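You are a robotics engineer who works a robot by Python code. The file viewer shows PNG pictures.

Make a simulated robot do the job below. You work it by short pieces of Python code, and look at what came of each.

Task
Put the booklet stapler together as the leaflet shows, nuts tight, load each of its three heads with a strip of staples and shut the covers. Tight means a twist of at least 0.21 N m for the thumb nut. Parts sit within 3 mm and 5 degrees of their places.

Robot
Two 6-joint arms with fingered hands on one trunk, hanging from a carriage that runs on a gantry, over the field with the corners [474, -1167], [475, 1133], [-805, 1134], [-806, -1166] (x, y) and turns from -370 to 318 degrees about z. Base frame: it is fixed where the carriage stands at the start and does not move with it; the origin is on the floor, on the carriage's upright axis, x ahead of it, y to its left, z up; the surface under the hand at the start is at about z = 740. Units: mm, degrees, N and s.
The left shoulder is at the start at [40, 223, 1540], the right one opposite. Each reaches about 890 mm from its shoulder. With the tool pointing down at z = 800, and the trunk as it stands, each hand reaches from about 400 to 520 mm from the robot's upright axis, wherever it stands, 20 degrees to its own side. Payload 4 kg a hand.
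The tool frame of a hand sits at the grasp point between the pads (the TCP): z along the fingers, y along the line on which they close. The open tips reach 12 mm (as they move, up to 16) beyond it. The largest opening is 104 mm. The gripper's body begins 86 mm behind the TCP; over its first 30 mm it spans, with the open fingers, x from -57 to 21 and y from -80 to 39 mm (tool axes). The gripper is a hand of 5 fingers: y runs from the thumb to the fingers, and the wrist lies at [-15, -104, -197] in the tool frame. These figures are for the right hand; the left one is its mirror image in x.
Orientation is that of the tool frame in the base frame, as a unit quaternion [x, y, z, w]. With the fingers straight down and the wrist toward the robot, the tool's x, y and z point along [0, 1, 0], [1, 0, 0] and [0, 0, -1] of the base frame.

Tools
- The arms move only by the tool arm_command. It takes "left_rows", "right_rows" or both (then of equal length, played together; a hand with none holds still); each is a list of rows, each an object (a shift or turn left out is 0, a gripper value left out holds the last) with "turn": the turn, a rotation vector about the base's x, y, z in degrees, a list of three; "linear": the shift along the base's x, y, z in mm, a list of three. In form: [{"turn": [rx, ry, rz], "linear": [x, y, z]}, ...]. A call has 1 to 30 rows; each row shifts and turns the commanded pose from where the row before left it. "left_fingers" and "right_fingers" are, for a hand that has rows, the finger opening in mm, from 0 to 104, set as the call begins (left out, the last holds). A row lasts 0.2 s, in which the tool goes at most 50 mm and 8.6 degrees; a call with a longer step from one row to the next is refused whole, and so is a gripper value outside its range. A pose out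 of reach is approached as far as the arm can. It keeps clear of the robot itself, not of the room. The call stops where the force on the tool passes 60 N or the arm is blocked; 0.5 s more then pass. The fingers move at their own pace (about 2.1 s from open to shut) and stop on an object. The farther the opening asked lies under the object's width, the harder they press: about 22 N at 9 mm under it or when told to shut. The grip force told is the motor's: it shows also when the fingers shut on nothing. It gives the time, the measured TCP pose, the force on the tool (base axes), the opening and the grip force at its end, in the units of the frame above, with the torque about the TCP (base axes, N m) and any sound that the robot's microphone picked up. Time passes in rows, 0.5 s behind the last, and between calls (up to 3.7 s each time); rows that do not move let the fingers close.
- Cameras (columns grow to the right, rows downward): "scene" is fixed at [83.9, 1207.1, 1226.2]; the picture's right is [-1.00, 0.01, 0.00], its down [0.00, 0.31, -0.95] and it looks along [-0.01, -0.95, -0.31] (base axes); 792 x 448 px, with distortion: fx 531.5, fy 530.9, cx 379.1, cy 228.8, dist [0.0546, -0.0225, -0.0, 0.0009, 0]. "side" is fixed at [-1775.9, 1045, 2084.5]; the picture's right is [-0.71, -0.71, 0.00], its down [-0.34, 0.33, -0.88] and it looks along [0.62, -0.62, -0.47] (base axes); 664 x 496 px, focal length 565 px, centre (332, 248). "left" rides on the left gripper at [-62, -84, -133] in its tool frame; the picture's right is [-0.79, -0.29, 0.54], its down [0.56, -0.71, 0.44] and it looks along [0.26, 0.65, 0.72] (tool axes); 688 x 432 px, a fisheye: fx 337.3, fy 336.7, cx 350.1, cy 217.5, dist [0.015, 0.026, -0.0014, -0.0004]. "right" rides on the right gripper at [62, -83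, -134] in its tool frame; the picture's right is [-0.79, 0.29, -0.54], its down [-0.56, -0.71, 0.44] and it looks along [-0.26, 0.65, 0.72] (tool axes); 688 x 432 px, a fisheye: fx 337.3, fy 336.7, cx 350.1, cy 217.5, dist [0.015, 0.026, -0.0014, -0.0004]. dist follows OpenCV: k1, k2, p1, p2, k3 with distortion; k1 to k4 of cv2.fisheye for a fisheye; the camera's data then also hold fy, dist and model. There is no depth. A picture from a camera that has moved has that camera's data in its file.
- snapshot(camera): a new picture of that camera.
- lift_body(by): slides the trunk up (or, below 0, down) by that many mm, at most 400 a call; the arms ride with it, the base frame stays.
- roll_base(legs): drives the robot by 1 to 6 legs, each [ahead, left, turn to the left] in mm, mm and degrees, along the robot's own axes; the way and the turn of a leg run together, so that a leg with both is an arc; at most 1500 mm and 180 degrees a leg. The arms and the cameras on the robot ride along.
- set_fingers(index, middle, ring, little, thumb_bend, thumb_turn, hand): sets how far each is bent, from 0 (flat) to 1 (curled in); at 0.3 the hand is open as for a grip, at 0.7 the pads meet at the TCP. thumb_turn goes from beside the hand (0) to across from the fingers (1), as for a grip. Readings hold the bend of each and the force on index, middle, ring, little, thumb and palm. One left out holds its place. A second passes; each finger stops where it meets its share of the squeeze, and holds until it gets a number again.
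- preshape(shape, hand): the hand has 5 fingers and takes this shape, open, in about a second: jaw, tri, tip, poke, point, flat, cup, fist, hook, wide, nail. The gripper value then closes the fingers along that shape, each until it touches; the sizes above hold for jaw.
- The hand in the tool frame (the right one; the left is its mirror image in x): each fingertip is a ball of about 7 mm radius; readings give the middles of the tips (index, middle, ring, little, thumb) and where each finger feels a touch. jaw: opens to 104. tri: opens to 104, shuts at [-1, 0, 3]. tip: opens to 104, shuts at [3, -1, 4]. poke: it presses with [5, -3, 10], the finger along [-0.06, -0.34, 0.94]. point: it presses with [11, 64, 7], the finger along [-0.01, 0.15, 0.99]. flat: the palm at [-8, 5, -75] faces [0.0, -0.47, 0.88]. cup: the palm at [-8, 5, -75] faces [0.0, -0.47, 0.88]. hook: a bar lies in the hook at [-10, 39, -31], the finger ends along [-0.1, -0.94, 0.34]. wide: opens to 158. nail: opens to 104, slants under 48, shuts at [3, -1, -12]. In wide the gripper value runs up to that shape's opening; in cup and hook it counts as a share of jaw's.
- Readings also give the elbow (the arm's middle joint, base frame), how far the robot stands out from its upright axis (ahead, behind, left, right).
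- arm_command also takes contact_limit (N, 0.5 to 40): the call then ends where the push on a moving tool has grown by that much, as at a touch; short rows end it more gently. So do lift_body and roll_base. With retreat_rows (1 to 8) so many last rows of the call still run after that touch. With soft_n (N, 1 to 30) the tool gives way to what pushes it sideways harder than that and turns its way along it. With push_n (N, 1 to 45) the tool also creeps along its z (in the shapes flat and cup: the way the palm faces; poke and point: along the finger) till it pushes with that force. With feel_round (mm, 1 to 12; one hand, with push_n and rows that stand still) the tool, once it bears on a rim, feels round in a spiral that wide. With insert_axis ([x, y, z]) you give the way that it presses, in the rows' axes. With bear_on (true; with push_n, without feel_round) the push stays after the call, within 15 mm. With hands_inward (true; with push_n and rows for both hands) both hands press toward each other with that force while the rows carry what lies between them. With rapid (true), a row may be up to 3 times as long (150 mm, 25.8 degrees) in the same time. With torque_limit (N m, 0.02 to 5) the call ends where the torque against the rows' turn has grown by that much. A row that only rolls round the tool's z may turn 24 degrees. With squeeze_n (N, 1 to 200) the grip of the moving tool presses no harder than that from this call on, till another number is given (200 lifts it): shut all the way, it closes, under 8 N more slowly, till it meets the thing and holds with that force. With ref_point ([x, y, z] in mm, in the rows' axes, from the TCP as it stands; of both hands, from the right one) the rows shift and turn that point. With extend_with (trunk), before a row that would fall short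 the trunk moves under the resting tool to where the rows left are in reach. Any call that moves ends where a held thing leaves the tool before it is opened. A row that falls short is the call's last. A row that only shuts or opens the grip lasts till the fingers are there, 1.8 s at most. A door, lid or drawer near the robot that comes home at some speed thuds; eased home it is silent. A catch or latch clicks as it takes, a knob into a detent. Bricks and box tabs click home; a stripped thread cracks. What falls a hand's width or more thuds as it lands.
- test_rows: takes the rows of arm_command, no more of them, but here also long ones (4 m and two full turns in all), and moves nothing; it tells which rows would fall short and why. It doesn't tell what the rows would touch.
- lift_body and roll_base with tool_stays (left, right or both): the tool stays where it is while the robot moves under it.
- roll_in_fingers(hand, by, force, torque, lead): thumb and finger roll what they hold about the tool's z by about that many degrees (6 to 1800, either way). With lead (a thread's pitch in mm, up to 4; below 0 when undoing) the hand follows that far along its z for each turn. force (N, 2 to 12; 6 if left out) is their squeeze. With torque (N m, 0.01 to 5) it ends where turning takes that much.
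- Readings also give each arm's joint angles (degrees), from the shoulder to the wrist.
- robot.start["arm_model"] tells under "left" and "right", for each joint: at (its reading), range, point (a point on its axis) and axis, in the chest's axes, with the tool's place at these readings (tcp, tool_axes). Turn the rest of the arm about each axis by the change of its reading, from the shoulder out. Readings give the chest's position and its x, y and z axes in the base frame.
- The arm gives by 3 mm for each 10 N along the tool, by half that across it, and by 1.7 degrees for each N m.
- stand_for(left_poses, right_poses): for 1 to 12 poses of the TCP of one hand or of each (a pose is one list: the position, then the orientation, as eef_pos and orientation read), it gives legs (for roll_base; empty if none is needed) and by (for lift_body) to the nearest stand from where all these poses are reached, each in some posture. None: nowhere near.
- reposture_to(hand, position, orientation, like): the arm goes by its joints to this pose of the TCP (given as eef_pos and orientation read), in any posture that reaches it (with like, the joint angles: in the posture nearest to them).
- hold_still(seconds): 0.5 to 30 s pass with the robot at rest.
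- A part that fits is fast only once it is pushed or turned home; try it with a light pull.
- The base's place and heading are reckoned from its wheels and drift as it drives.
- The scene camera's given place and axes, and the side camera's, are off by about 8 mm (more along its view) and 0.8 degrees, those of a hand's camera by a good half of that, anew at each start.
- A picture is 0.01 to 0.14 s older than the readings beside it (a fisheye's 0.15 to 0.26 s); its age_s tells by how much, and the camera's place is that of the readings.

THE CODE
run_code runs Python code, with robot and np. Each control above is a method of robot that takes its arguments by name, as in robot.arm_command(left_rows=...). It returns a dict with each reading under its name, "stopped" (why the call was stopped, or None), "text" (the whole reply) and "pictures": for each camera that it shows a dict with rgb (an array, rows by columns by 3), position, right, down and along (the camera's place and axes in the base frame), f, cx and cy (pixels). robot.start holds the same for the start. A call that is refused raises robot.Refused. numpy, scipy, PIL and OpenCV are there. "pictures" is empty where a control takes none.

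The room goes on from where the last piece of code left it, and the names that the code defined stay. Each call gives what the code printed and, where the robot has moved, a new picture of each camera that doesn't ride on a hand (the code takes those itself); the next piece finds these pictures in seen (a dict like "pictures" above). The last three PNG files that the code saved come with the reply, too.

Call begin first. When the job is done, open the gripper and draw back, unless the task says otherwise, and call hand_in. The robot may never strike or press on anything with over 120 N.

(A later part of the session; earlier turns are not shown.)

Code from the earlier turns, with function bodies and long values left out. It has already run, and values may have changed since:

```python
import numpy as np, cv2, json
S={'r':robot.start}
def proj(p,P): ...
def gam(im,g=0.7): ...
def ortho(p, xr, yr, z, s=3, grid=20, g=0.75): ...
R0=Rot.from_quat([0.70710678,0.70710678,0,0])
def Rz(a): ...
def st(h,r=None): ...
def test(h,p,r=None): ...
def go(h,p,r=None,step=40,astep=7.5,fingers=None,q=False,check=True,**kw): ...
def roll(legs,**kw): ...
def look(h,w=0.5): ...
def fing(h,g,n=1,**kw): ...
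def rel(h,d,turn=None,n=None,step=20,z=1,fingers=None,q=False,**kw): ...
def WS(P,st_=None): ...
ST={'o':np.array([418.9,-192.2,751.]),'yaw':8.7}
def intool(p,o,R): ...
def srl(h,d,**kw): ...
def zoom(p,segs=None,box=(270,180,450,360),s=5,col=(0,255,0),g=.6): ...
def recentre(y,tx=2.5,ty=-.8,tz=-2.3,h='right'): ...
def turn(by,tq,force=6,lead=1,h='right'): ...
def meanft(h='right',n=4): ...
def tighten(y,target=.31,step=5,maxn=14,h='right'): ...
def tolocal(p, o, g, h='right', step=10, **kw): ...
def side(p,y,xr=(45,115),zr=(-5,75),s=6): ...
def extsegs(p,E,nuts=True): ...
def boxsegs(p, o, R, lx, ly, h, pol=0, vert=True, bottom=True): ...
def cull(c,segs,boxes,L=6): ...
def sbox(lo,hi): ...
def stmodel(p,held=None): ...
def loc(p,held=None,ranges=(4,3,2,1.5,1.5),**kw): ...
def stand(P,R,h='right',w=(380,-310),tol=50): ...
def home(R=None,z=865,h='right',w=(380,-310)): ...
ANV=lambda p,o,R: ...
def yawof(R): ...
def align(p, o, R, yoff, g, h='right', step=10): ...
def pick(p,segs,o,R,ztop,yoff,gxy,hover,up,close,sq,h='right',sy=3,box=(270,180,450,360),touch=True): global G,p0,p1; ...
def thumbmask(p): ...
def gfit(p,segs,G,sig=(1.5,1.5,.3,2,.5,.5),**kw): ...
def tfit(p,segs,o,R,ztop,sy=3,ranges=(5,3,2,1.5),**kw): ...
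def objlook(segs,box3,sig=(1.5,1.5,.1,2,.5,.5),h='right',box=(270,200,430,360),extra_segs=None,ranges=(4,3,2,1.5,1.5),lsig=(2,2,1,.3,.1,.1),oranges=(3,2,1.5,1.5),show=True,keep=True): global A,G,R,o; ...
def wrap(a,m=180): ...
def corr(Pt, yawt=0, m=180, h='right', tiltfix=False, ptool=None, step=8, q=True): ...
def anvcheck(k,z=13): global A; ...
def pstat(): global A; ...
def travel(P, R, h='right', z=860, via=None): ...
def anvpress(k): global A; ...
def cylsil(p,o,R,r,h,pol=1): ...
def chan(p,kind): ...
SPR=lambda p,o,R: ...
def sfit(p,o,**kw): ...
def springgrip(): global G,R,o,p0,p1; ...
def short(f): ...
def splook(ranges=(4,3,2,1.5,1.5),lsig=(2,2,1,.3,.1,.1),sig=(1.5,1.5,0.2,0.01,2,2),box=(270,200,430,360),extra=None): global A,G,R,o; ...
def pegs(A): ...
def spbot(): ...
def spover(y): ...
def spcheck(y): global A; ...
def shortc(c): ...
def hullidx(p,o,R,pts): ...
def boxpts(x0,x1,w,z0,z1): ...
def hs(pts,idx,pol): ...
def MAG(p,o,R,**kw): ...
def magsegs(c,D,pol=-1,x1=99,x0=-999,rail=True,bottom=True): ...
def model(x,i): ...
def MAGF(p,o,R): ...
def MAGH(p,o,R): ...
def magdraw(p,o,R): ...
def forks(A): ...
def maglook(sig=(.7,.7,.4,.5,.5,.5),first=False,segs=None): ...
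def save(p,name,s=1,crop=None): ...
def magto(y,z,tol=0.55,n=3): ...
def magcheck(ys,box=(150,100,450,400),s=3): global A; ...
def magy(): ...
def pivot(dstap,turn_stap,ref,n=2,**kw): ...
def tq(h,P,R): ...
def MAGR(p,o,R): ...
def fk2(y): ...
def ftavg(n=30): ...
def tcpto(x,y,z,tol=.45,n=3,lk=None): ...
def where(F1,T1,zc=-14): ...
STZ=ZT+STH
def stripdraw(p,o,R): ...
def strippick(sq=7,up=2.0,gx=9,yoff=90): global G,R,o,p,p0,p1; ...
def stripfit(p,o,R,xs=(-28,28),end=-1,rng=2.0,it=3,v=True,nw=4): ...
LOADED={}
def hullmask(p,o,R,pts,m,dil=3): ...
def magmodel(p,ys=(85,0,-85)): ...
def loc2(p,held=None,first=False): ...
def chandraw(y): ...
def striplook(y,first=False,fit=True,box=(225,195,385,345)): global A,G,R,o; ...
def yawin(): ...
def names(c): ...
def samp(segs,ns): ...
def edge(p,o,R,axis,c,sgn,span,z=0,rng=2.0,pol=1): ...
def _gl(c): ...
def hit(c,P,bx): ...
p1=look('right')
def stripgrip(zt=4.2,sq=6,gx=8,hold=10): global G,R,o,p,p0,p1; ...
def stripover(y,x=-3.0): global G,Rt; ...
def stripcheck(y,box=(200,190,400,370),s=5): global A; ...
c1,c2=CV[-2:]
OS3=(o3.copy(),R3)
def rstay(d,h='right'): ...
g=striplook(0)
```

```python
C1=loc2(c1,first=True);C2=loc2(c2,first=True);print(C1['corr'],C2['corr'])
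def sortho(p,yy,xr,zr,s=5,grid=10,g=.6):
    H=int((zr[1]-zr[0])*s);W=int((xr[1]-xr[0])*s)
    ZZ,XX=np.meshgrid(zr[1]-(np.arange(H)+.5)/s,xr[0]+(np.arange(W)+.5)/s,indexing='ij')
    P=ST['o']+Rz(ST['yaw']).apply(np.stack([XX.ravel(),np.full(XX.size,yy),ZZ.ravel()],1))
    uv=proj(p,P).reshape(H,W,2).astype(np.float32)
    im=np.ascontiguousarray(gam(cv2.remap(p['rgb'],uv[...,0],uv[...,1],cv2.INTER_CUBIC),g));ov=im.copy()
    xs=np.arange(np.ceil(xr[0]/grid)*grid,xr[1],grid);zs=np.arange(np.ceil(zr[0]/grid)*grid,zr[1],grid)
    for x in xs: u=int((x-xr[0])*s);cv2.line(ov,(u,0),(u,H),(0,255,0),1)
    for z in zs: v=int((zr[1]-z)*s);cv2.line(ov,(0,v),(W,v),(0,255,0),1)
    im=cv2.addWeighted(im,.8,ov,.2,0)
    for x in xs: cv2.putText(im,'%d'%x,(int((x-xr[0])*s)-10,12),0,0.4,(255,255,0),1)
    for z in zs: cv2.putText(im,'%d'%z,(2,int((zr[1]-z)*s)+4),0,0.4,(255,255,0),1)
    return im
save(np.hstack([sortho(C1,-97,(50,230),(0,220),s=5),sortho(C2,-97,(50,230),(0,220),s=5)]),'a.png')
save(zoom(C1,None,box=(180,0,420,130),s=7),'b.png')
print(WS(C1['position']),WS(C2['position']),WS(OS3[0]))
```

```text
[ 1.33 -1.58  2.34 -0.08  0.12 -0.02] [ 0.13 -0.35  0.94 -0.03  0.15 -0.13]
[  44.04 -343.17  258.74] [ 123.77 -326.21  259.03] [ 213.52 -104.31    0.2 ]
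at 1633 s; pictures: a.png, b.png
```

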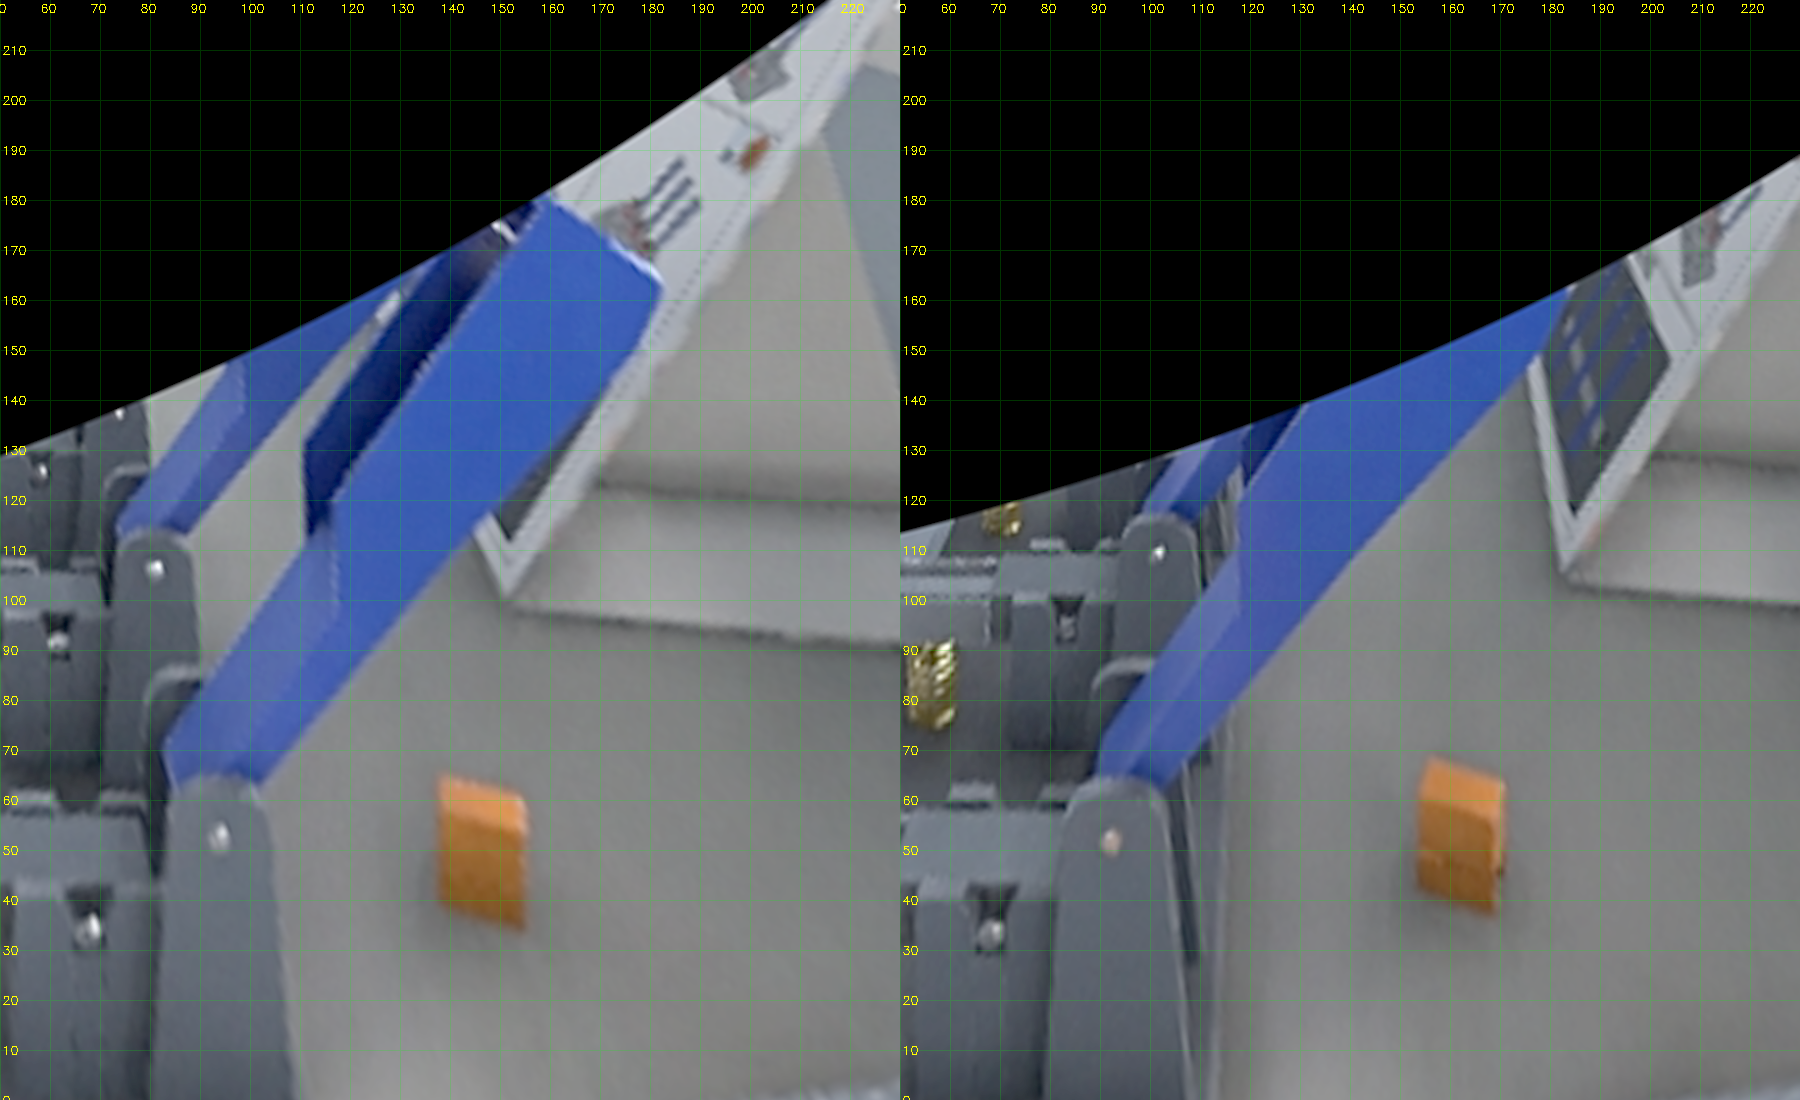

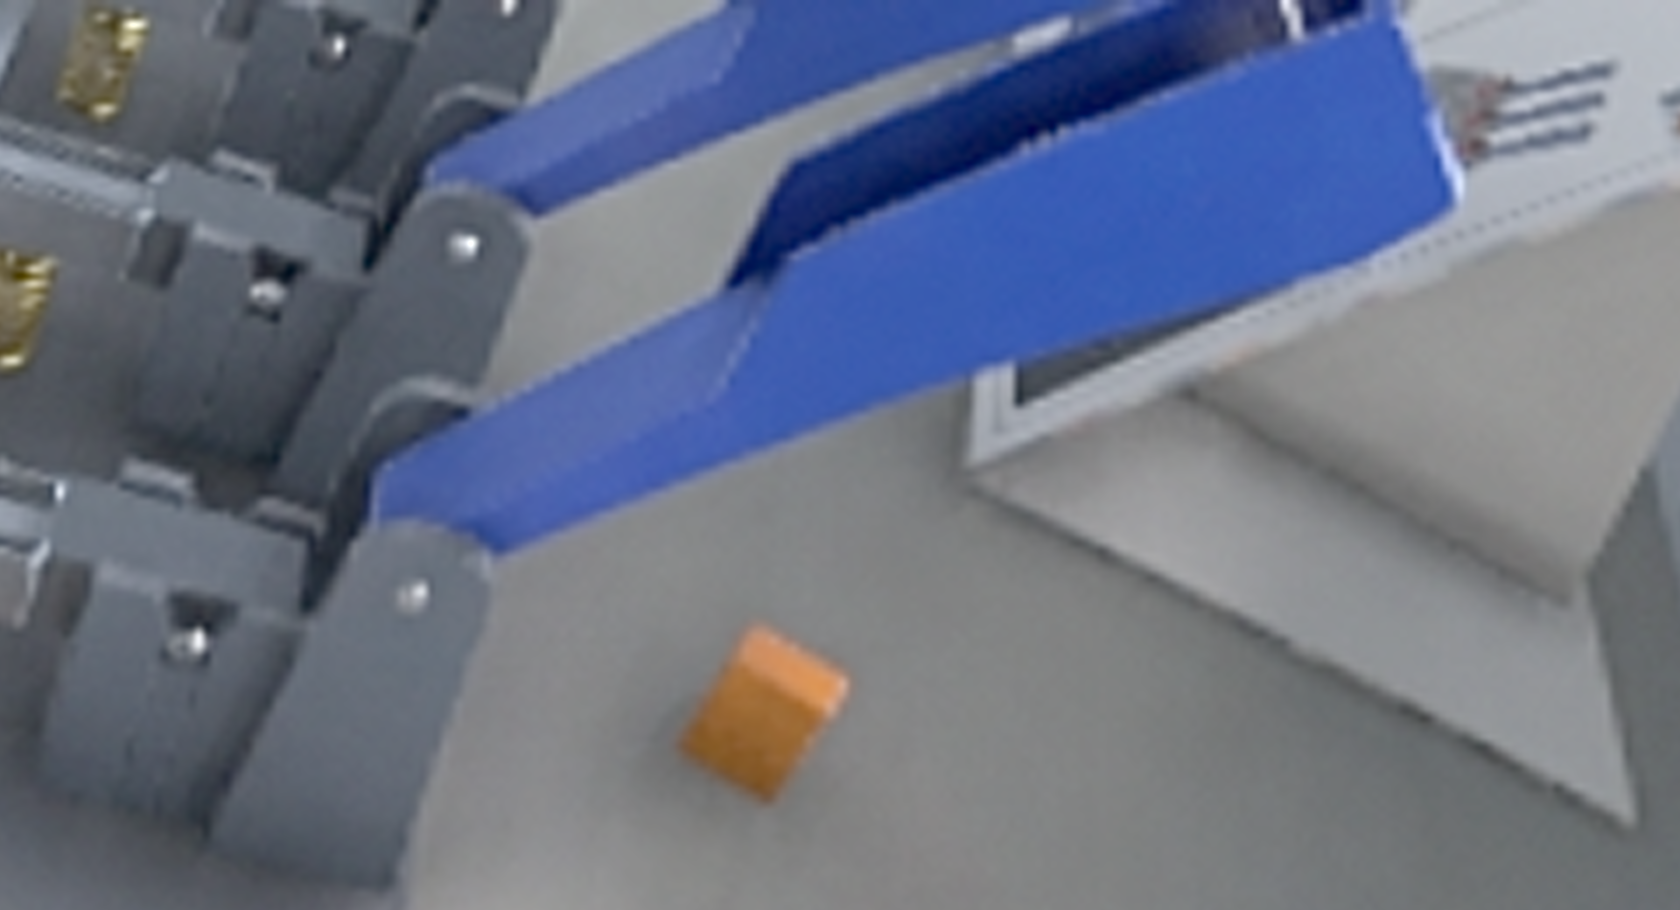

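```python
Rt=Rz(108.2)*R0
go('right',[417,-192,865]);fing('right',28,squeeze_n=6)
roll([[0,-140,0]])
go('right',[425,-425,865],Rt)
roll([[225,0,0]]);st('right')
go('right',[670,-400,800],Rt)
print(S['r']['robot x, y, heading'],S['r']['right_joint angles'],S['r']['right_elbow'],S['r']['left_eef_pos'])
test('right',[653,-260,753],Rt)
p=look('right');A=loc2(p,first=True);print(A['corr'])
o,R=stripfit(p,*OS3,xs=(-28,25),rng=4,it=4);print(o,yawof(R))
save(zoom(p,stripdraw(p,o,R),box=(0,0,688,432),s=2),'a.png')
```

```text
right pos [ 415.  -192.9  865.3] rpy [  0.12   0.1  100.44] F [-0.3, 0.6, -0.2] T [-0.01, -0.01, 0.0] gap 23.1 gf 0.1 ff [0.1, 0.1, 0.1, 0.0, 0.0, 0.1] stop None
base [74.8, -120.6, 0.4] None
right pos [ 425.  -425.4  864.5] rpy [  0.1   -0.13 107.95] F [0.0, 0.3, -0.4] T [-0.01, 0.01, 0.02] gap 26.3 gf 0.0 ff [0.1, 0.0, 0.0, 0.0, 0.0, 0.0] stop None
base [304.7, -120.4, -0.0] None
right pos [ 655.1 -428.2  863.6] rpy [  0.02   0.11 107.83] F [-0.3, 0.4, 0.7] T [-0.01, 0.0, -0.02] gap 26.3 gf 0.1 ff [0.0, 0.0, 0.1, 0.0, 0.2, 0.0] stop None
right pos [ 667.3 -398.8  799.3] rpy [  0.21  -0.15 108.42] F [0.1, -0.4, 0.3] T [-0.02, 0.0, -0.01] gap 26.3 gf 0.1 ff [0.0, 0.1, 0.0, 0.1, 0.0, 0.0] stop None
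[305.1, -120.5, -0.0] [5.9, 13.9, 0.0, 82.3, 49.1, -100.8, -107.2] [410.9, -425.8, 1075.1] [644.1, 212.8, 1031.7]
every row is in reach
right fingertips at the last pose, as now bent (base frame): [[641.0, -243.0, 750.0], [657.0, -237.0, 750.0], [681.0, -259.0, 810.0], [697.0, -257.0, 816.0], [661.0, -281.0, 751.0]]
[-1.54 -1.22 -0.23 -0.34  0.13 -0.12]
   widths [13.2 13.2 12.7 11.9] res [-0.25  0.65 -0.55  0.15] grad [51. 32.  3.  3.] [ 4. -1.  0. -0.] 24
[ 647.06 -265.73  751.2 ] 11.951745457460966
at 1641 s; pictures: scene, side, a.png
```

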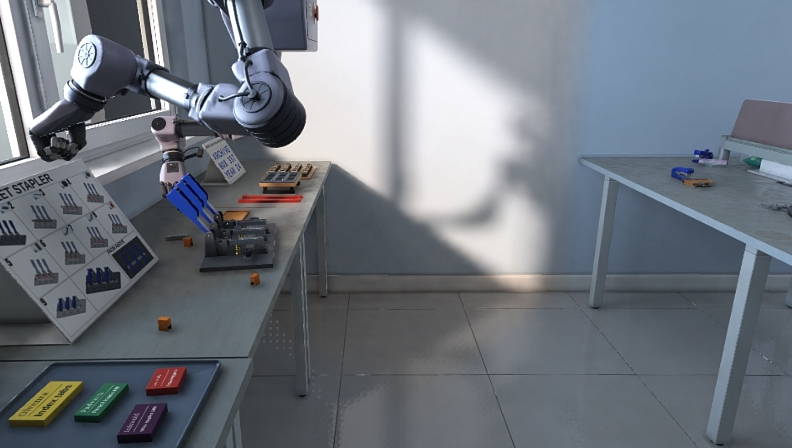

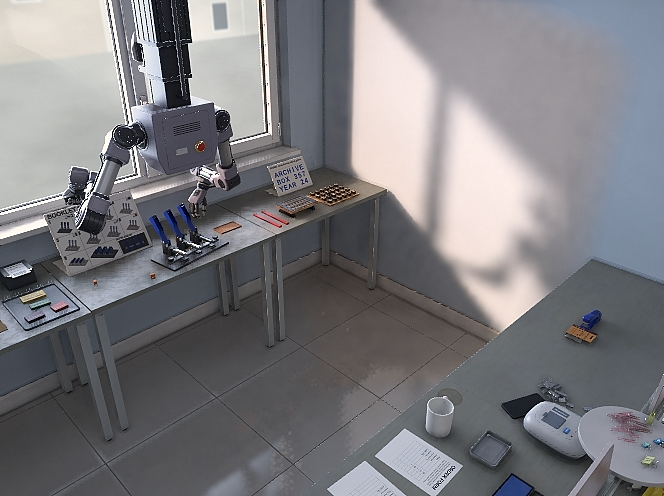

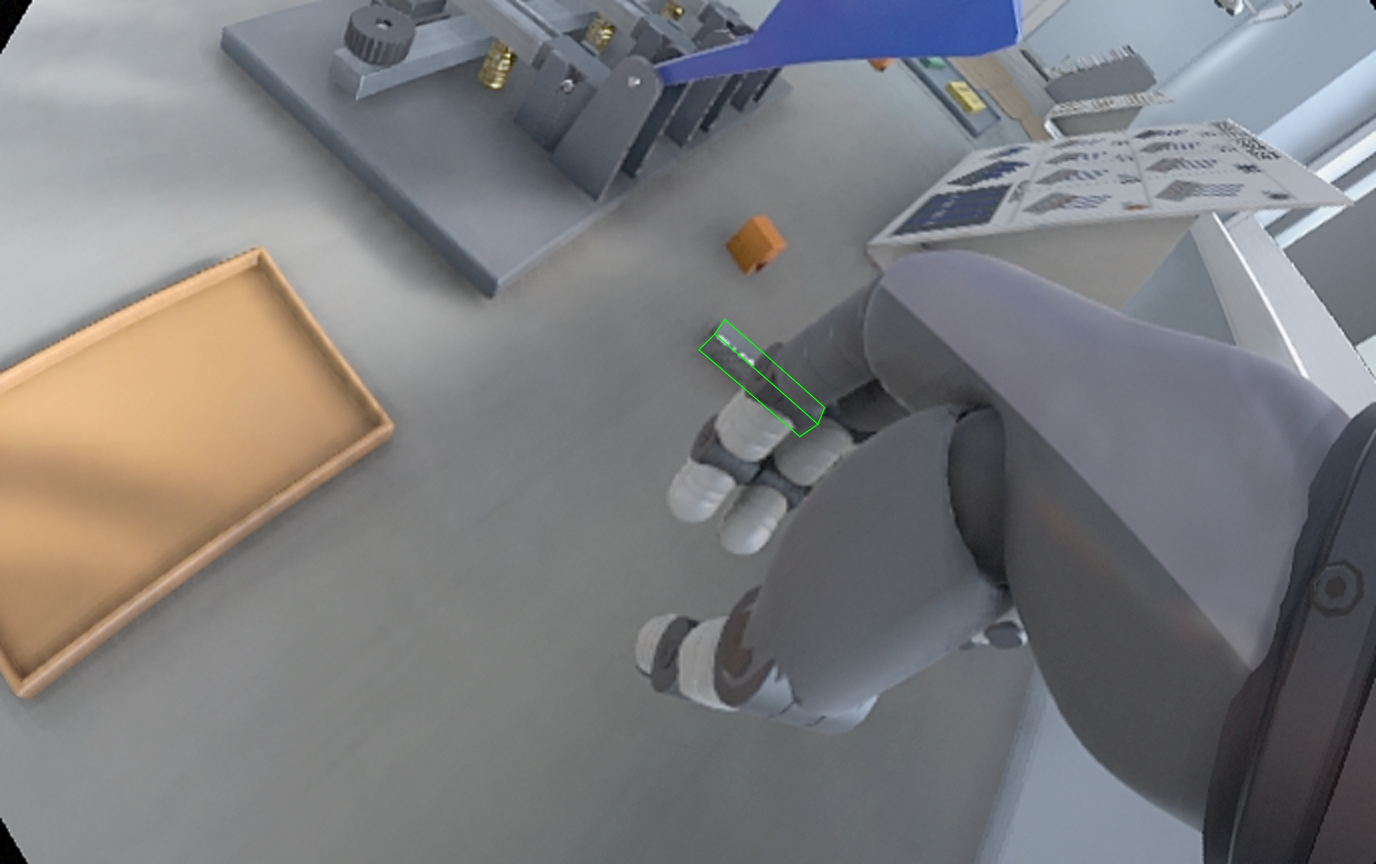

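```python
PV=[A]
go('right',[672,-330,782],Rt)
PV.append(loc2(look('right'),first=True))
go('right',[668,-258,778],Rt,step=5,contact_limit=3)
p=look('right');PV.append(p)
o,R=stripfit(p,*OS3,xs=(-28,10),rng=4,it=4);print(o,yawof(R),intool(p,o,R)[0])
save(zoom(p,stripdraw(p,o,R),box=(0,0,688,432),s=2),'a.png')
```

```text
right pos [ 674.9 -329.8  782.8] rpy [ -0.36  -0.06 108.3 ] F [-0.3, 0.6, -0.4] T [0.0, 0.02, 0.0] gap 26.3 gf 0.1 ff [0.0, 0.0, 0.0, 0.1, 0.1, 0.1] stop None
right pos [ 665.1 -258.4  778.2] rpy [  0.26   0.19 108.19] F [0.0, 0.7, 0.6] T [0.02, -0.02, -0.03] gap 26.3 gf 0.1 ff [0.0, 0.1, 0.0, 0.0, 0.0, 0.1] stop None
   widths [12.8 12.7 12.8 12.6] res [ 0.07 -0.08 -0.04  0.05] grad [56. 69. 69. 21.] [47. 47. 41. 31.] 52
[ 645.8  -261.46  751.2 ] 16.142815088974007 [19.45  3.94 28.78]
at 1646 s; pictures: scene, side, a.png
```

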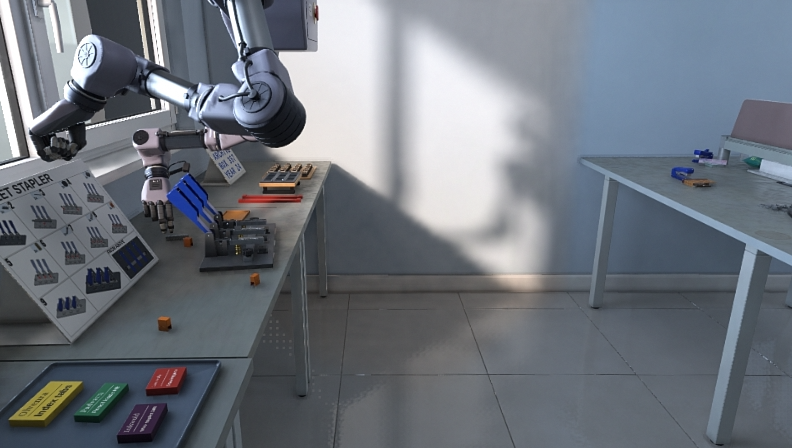

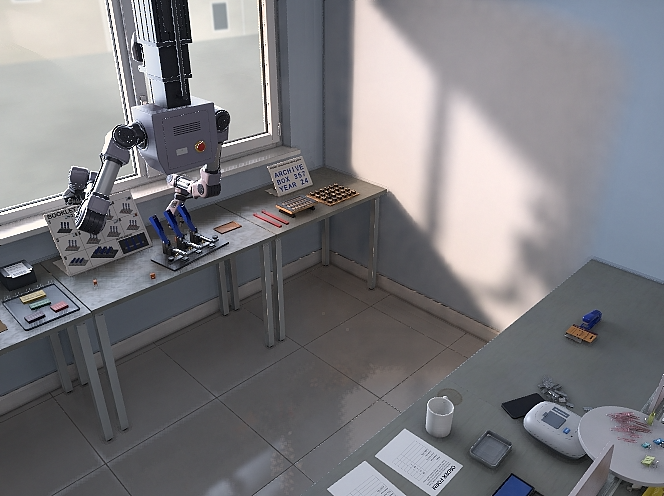

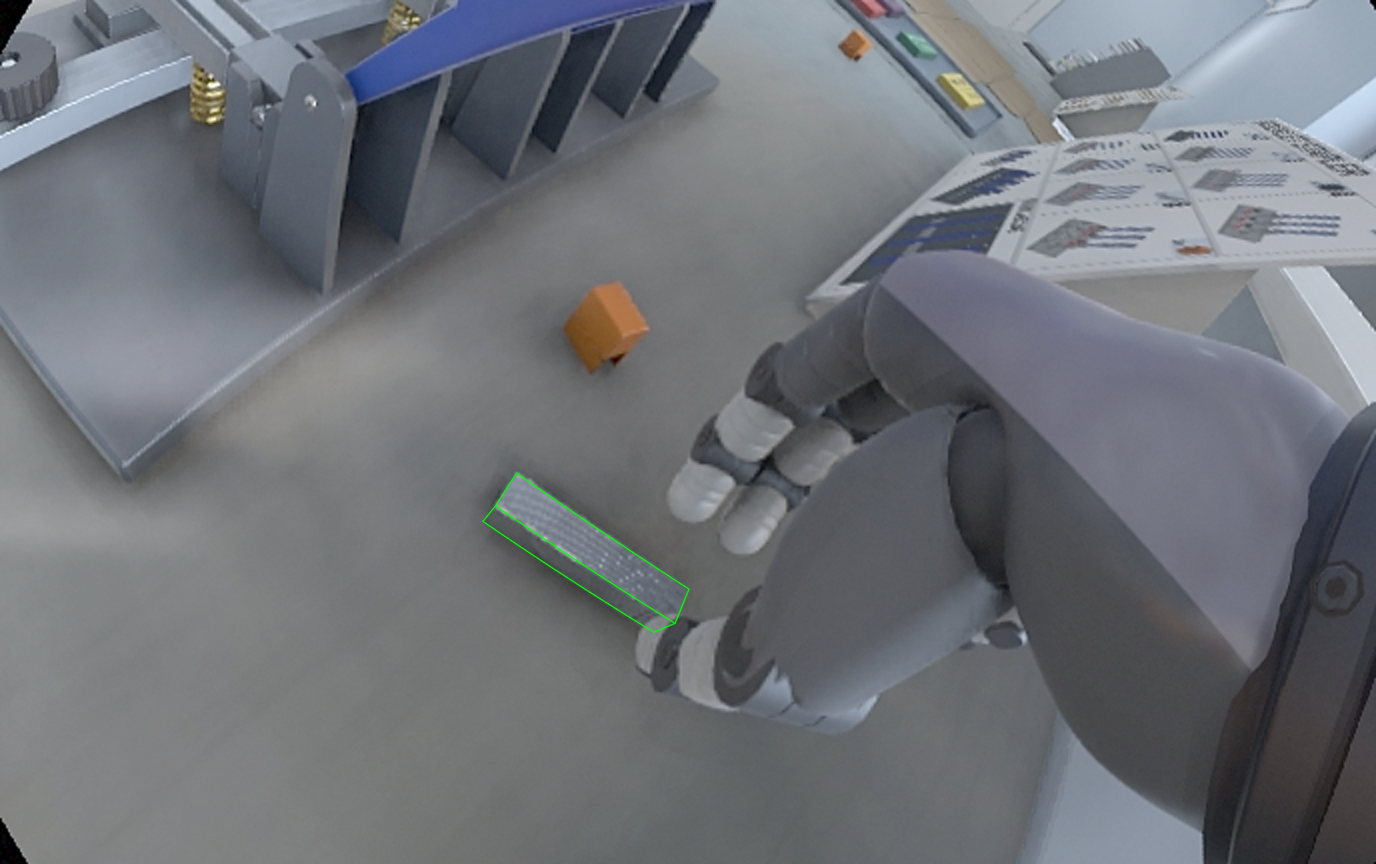

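```python
stripgrip(zt=4.2,gx=7,hold=2)
PV.append(p1)
```

```text
widths [12.5 12.7 11.9 12.7] res [-0.04 -0.04  0.57 -0.12] grad [45. 39. 45. 51.] [51. 47. 42. 37.] 63
hover [ 646.72 -262.73  751.2 ] 16.1823531306422 [ 6.5  -2.44 14.71]
  >> stopped in row 11 (right hand): the force on the tool changed by as much as was asked; the commanded pose now lies on the row's line, as far along as the tool got
right pos [ 653.6 -257.1  752.8] rpy [  0.11  -0.02 109.  ] F [0.2, -0.3, 0.2] T [0.0, 0.0, 0.01] gap 26.5 gf 0.1 ff [0.4, 0.1, 0.1, 0.0, 0.1, 0.0] stop stopped in row 11 (right hand): the force on the tool changed by as much as was asked; the commanded pose now lies on the row's line, as far along as the tool got
   widths [12.8 12.8 12.8 12.9] res [ 0.01 -0.   -0.02  0.01] grad [56. 64. 51. 35.] [45. 47. 40. 33.] 64
open [ 6.   -1.87  4.91]
right pos [ 651.8 -256.9  756.1] rpy [  0.11  -0.02 109.  ] F [-0.8, 0.1, -0.7] T [0.01, 0.0, 0.0] gap 9.3 gf 5.7 ff [2.5, 3.0, 0.0, 0.0, 5.5, 0.0] stop None
   widths [11.9 12.2 12.4 13.2] res [-0.29 -0.03  0.38 -0.67] grad [ 4.  3. 26. 39.] [12. 20. 17. 23.] 26
gripped [6.62 4.97 4.91] 37.83347589158222 [[7.6, 11.9, 4.6], [-9.5, 9.5, 4.3], [-26.5, -4.2, -65.1], [-43.0, -9.0, -69.5], [-0.7, -13.0, 2.8]]
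right pos [ 651.7 -258.4  760. ] rpy [  0.11  -0.02 109.  ] F [0.7, -0.6, -0.3] T [-0.02, -0.03, -0.01] gap 9.3 gf 6.2 ff [2.7, 3.0, 0.0, 0.0, 5.6, 0.1] stop None
   widths [11.9 12.3 12.5 11.8] res [ 1.21 -1.2   1.09 -0.91] grad [ 4.  5. 16. 21.] [39. 42. 25. 14.] 3
lifted [8.06 5.64 4.92] 43.19010096772056
   widths [13.1 11.9 12.3 11.9] res [-0.88  1.24  0.06 -0.52] grad [ 3.  9. 19. 11.] [33. 12. 24. 14.] 10
later [7.03 8.6  4.92] 44.992646476600775
right pos [ 651.6 -258.4  759.8] rpy [  0.11  -0.02 109.  ] F [-0.4, -0.1, -0.2] T [0.01, -0.02, 0.05] gap 7.5 gf 6.4 ff [2.5, 3.4, 0.0, 0.0, 5.9, 0.0] stop None
at 1659 s; pictures: scene, side, a.png
```

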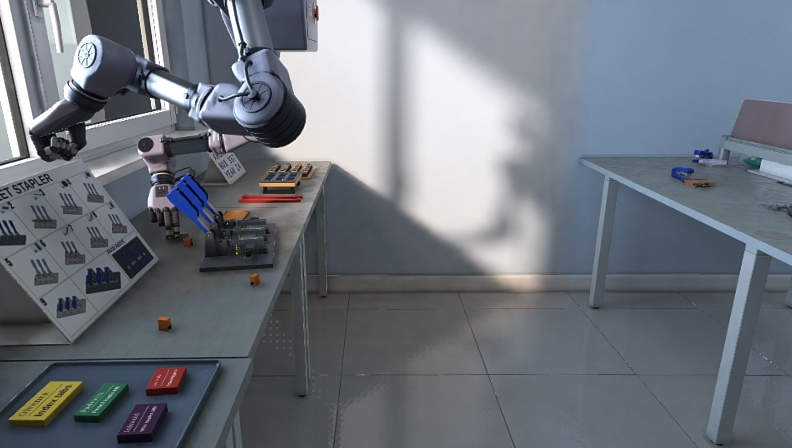

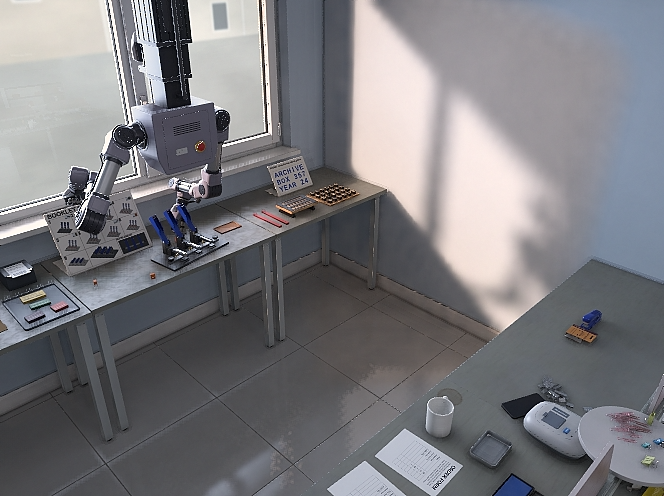

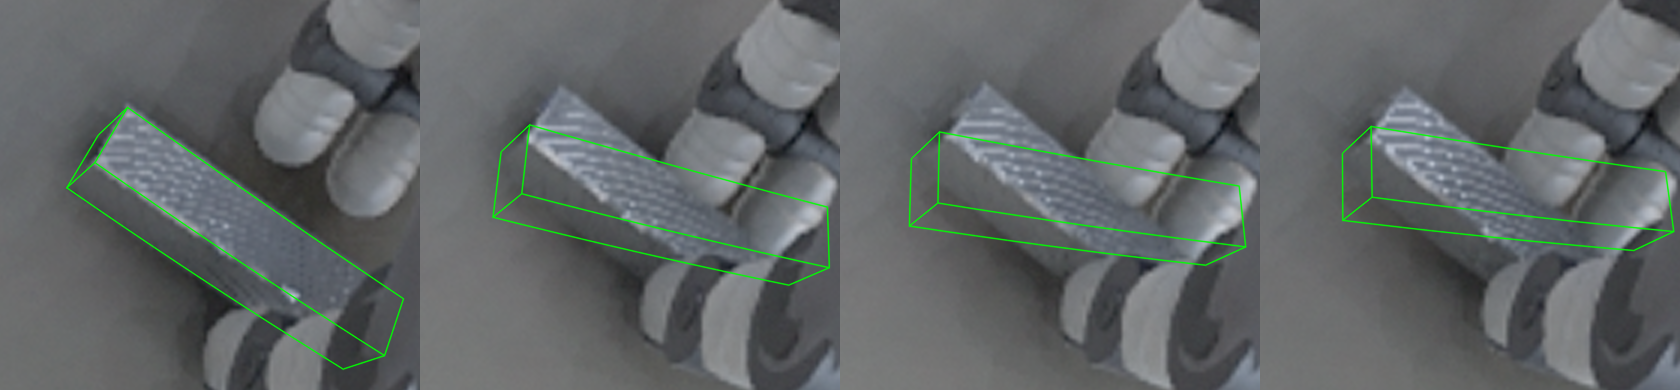

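```python
r=rel('right',[0,0,-5],n=4,z=0,contact_limit=1.5)
fing('right',30,n=4);st('right')
rel('right',[2,0,12],n=3)
p=look('right')
save(zoom(p,None,box=(220,180,420,360),s=5),'a.png')
save(ortho(p,(600,700),(-310,-210),STZ,s=6,grid=10),'b.png')
```

```text
>> stopped in row 4 (right hand): the force on the tool changed by as much as was asked; the commanded pose now lies on the row's line, as far along as the tool got
right pos [ 652.7 -259.8  756.1] rpy [  0.11  -0.02 109.  ] F [-0.2, 0.5, 0.5] T [0.0, 0.04, 0.01] gap 7.1 gf 6.0 ff [2.4, 3.6, 0.0, 0.1, 6.0, 0.1] stop stopped in row 4 (right hand): the force on the tool changed by as much as was asked; the commanded pose now lies on the row's line, as far along as the tool got
right pos [ 652.6 -259.7  755.9] rpy [  0.11  -0.02 109.  ] F [-0.5, 0.6, 0.2] T [0.0, 0.03, -0.01] gap 26.9 gf 0.1 ff [0.0, 0.1, 0.1, 0.0, 0.1, 0.0] stop None
right pos [ 654.6 -259.2  768. ] rpy [  0.02   0.11 109.  ] F [0.4, 0.2, 0.5] T [0.02, 0.0, 0.02] gap 26.9 gf 0.1 ff [0.0, 0.0, 0.0, 0.0, 0.0, 0.0] stop None
at 1664 s; pictures: scene, side, a.png, b.png
```

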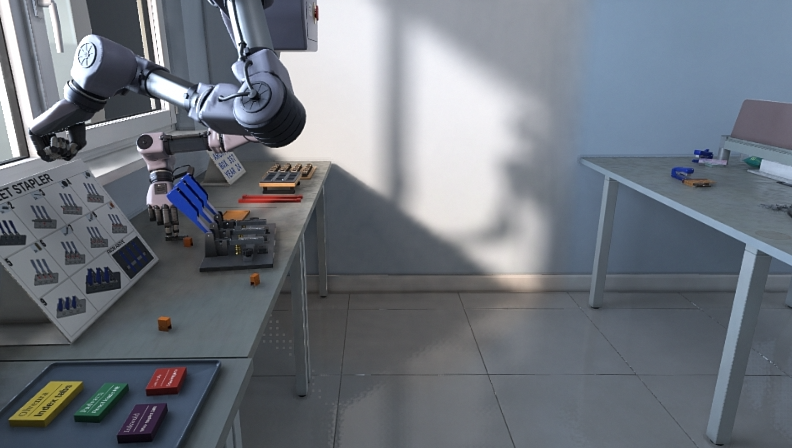

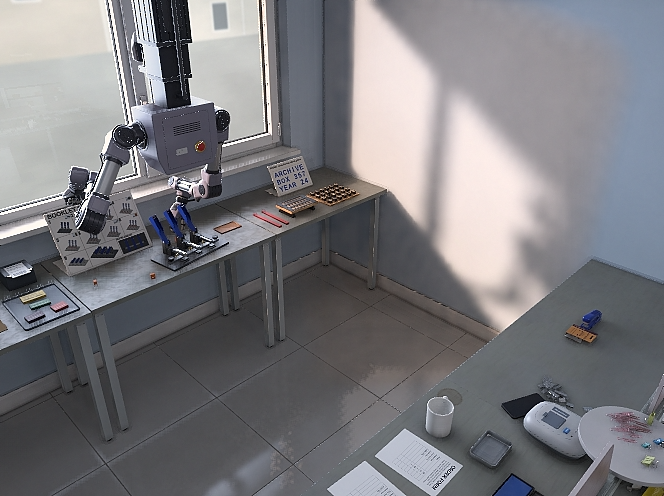

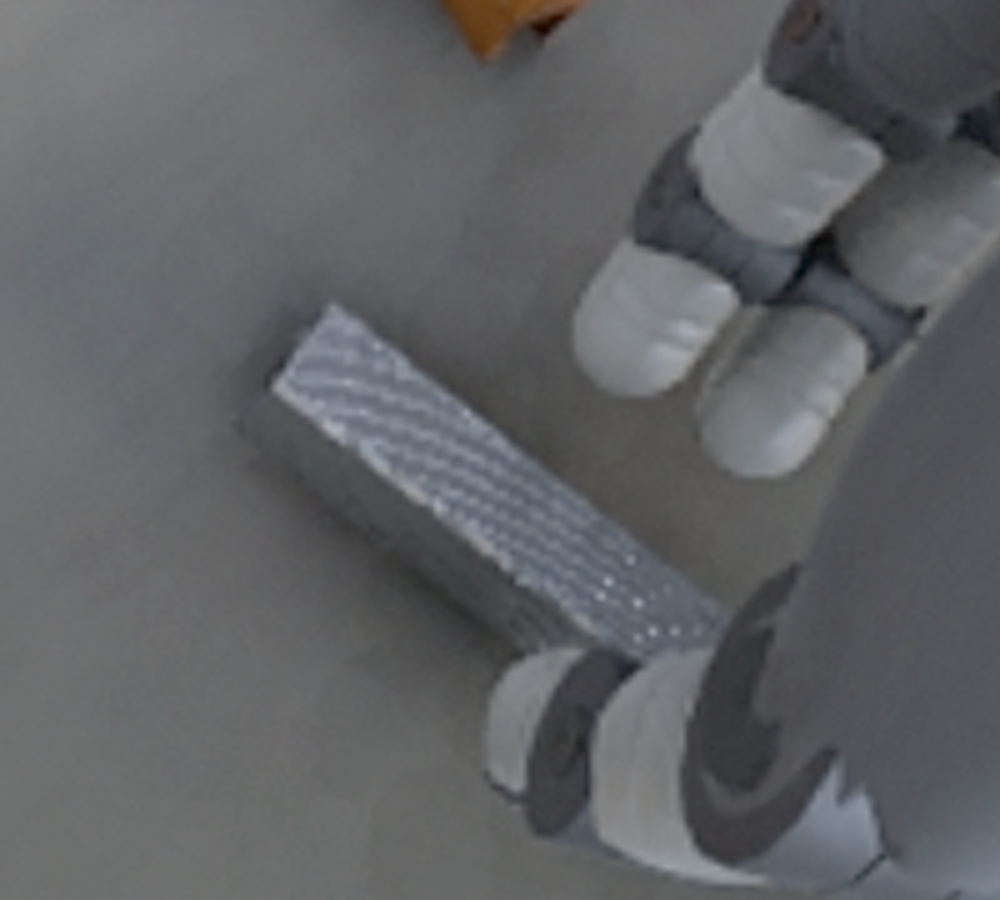

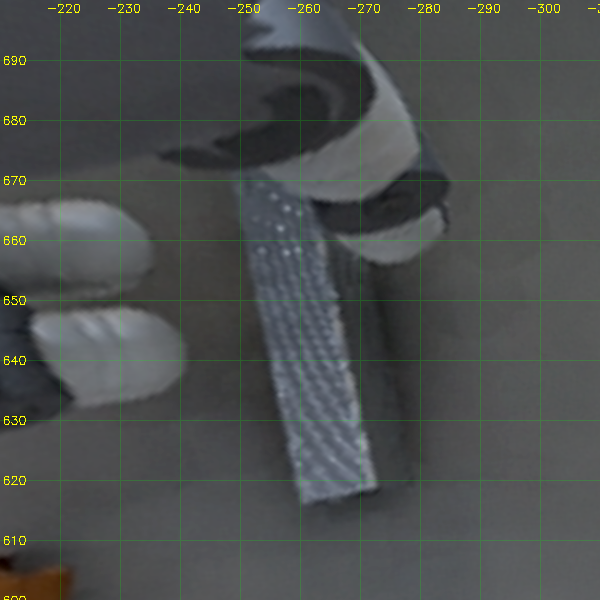

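```python
o,R=stripfit(p,np.array([647,-260,STZ]),Rz(12),xs=(-28,10),rng=2,it=3);print(o,yawof(R))
stripgrip(zt=2.8,gx=6,hold=3)
```

```text
widths [12.8 12.7 12.8 12.9] res [-0.02  0.01  0.04 -0.03] grad [56. 59. 48. 31.] [43. 49. 36. 23.] 58
[ 646.93 -260.15  751.2 ] 12.120622693711754
   widths [12.7 12.7 12.6 12.8] res [ 0.02 -0.07  0.07 -0.02] grad [62. 56. 48. 42.] [55. 50. 36. 30.] 68
hover [ 646.91 -259.92  751.2 ] 12.155347408568169 [ 6.34 -1.15 17.47]
  >> stopped in row 11 (right hand): the force on the tool changed by as much as was asked; the commanded pose now lies on the row's line, as far along as the tool got
right pos [ 652.6 -255.4  753.5] rpy [  0.23  -0.03 104.95] F [-0.6, 0.5, -0.4] T [0.01, -0.04, 0.01] gap 28.8 gf 0.3 ff [0.0, 0.0, 0.0, 0.0, 0.5, 0.0] stop stopped in row 11 (right hand): the force on the tool changed by as much as was asked; the commanded pose now lies on the row's line, as far along as the tool got
   widths [12.8 12.8 12.9 12.8] res [ 0.    0.01 -0.03  0.02] grad [51. 65. 78. 36.] [61. 57. 53. 49.] 78
open [ 6.81 -1.93  4.33]
right pos [ 652.4 -255.3  755.5] rpy [  0.23  -0.03 104.95] F [0.1, 0.8, 0.0] T [0.03, 0.01, 0.04] gap 7.8 gf 5.6 ff [3.2, 3.5, 0.0, 0.0, 6.6, 0.0] stop None
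   widths [13.2 12.5 13.2 11.9] res [ 0.22 -0.1  -0.12  0.17] grad [ 2.  7.  7. 11.] [-0. 19. 10. 15.] 33
gripped [ 7.54 -5.43  4.33] 6.909552346658398 [[6.5, 11.9, 3.8], [-10.0, 9.3, 3.3], [-26.4, -5.2, -66.3], [-42.8, -8.3, -70.4], [-0.1, -12.2, 3.1]]
right pos [ 652.8 -256.4  758.4] rpy [  0.23  -0.03 104.95] F [-0.5, -0.6, -0.6] T [0.0, -0.01, 0.06] gap 7.8 gf 6.0 ff [3.1, 3.4, 0.1, 0.0, 6.4, 0.0] stop None
   widths [11.9 13.2 12.7 12.9] res [-0.06  0.08  0.02 -0.04] grad [ 4. 11. 14. 18.] [ 3. 12.  5.  7.] 26
lifted [ 7.33 -5.39  4.33] 7.308131682401578
   widths [11.9 13.2 11.9 12.4] res [0. 0. 0. 0.] grad [ 6. 13. 14. 18.] [ 5. 10.  3.  4.] 26
later [ 7.34 -5.4   4.33] 7.208486848465782
right pos [ 652.7 -256.5  758.3] rpy [  0.23  -0.03 104.95] F [-0.4, -0.7, -0.7] T [-0.02, -0.01, 0.02] gap 7.8 gf 5.5 ff [3.0, 3.9, 0.0, 0.0, 6.8, 0.1] stop None
at 1678 s; pictures: scene, side, a.png
```

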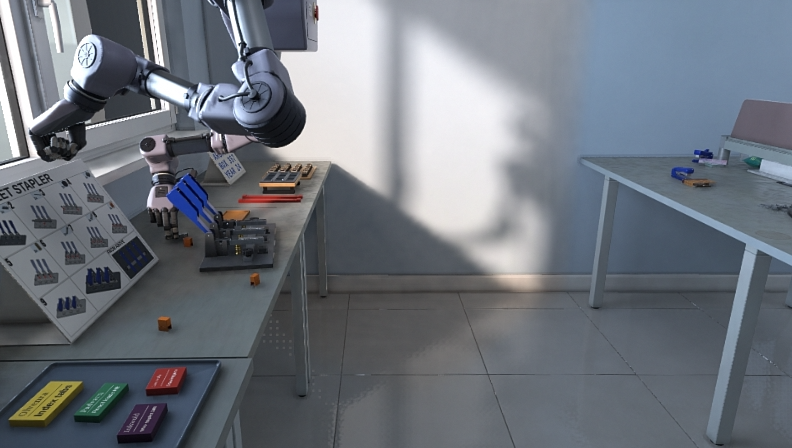

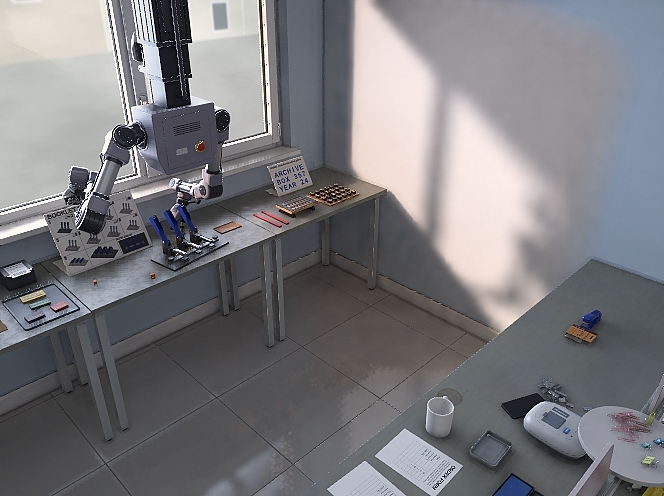

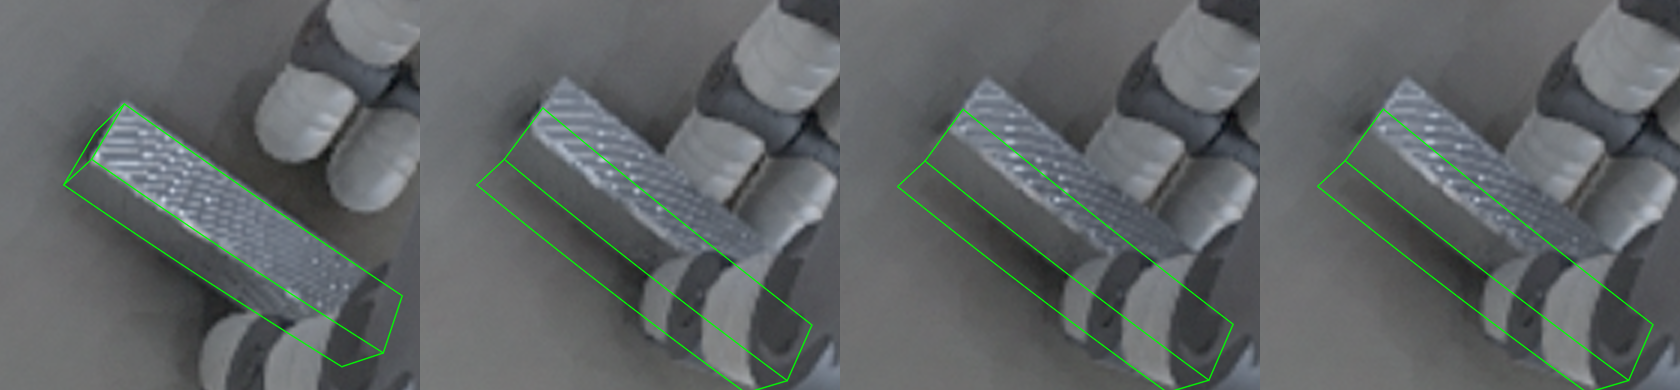

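```python
r=rel('right',[0,0,-4],n=4,z=0,contact_limit=1.5)
fing('right',18,n=3);fing('right',28,n=3);st('right')
p=look('right')
o,R=stripfit(p,np.array([647,-259,STZ]),Rz(10),xs=(-28,0),rng=3,it=4);print(o,yawof(R),intool(p,o,R)[0],p['tips'])
save(np.hstack([zoom(p,stripdraw(p,o,R),box=(240,195,400,345),s=5),zoom(p,None,box=(240,195,400,345),s=5)]),'a.png')
```

```text
right pos [ 652.8 -256.1  754.3] rpy [  0.23  -0.03 104.95] F [0.4, -0.7, 0.6] T [-0.03, 0.0, 0.03] gap 7.4 gf 5.7 ff [3.0, 3.8, 0.1, 0.1, 6.9, 0.0] stop None
right pos [ 652.8 -256.2  754.3] rpy [  0.23  -0.03 104.95] F [-1.2, -0.1, 0.1] T [0.01, -0.03, 0.01] gap 25.1 gf 0.1 ff [0.0, 0.0, 0.1, 0.1, 0.1, 0.1] stop None
   widths [12.5 12.7 12.6 12.7] res [ 0.    0.01 -0.03  0.02] grad [63. 58. 66. 61.] [55. 62. 53. 56.] 68
[ 646.18 -258.19  751.2 ] 10.572957795130819 [ 6.9  -0.21  3.13] [[7.0, 20.8, 3.4], [-10.2, 20.8, 3.8], [-26.0, -7.0, -54.9], [-42.2, -10.1, -62.4], [-0.2, -22.1, 1.9]]
at 1683 s; pictures: scene, side, a.png
```

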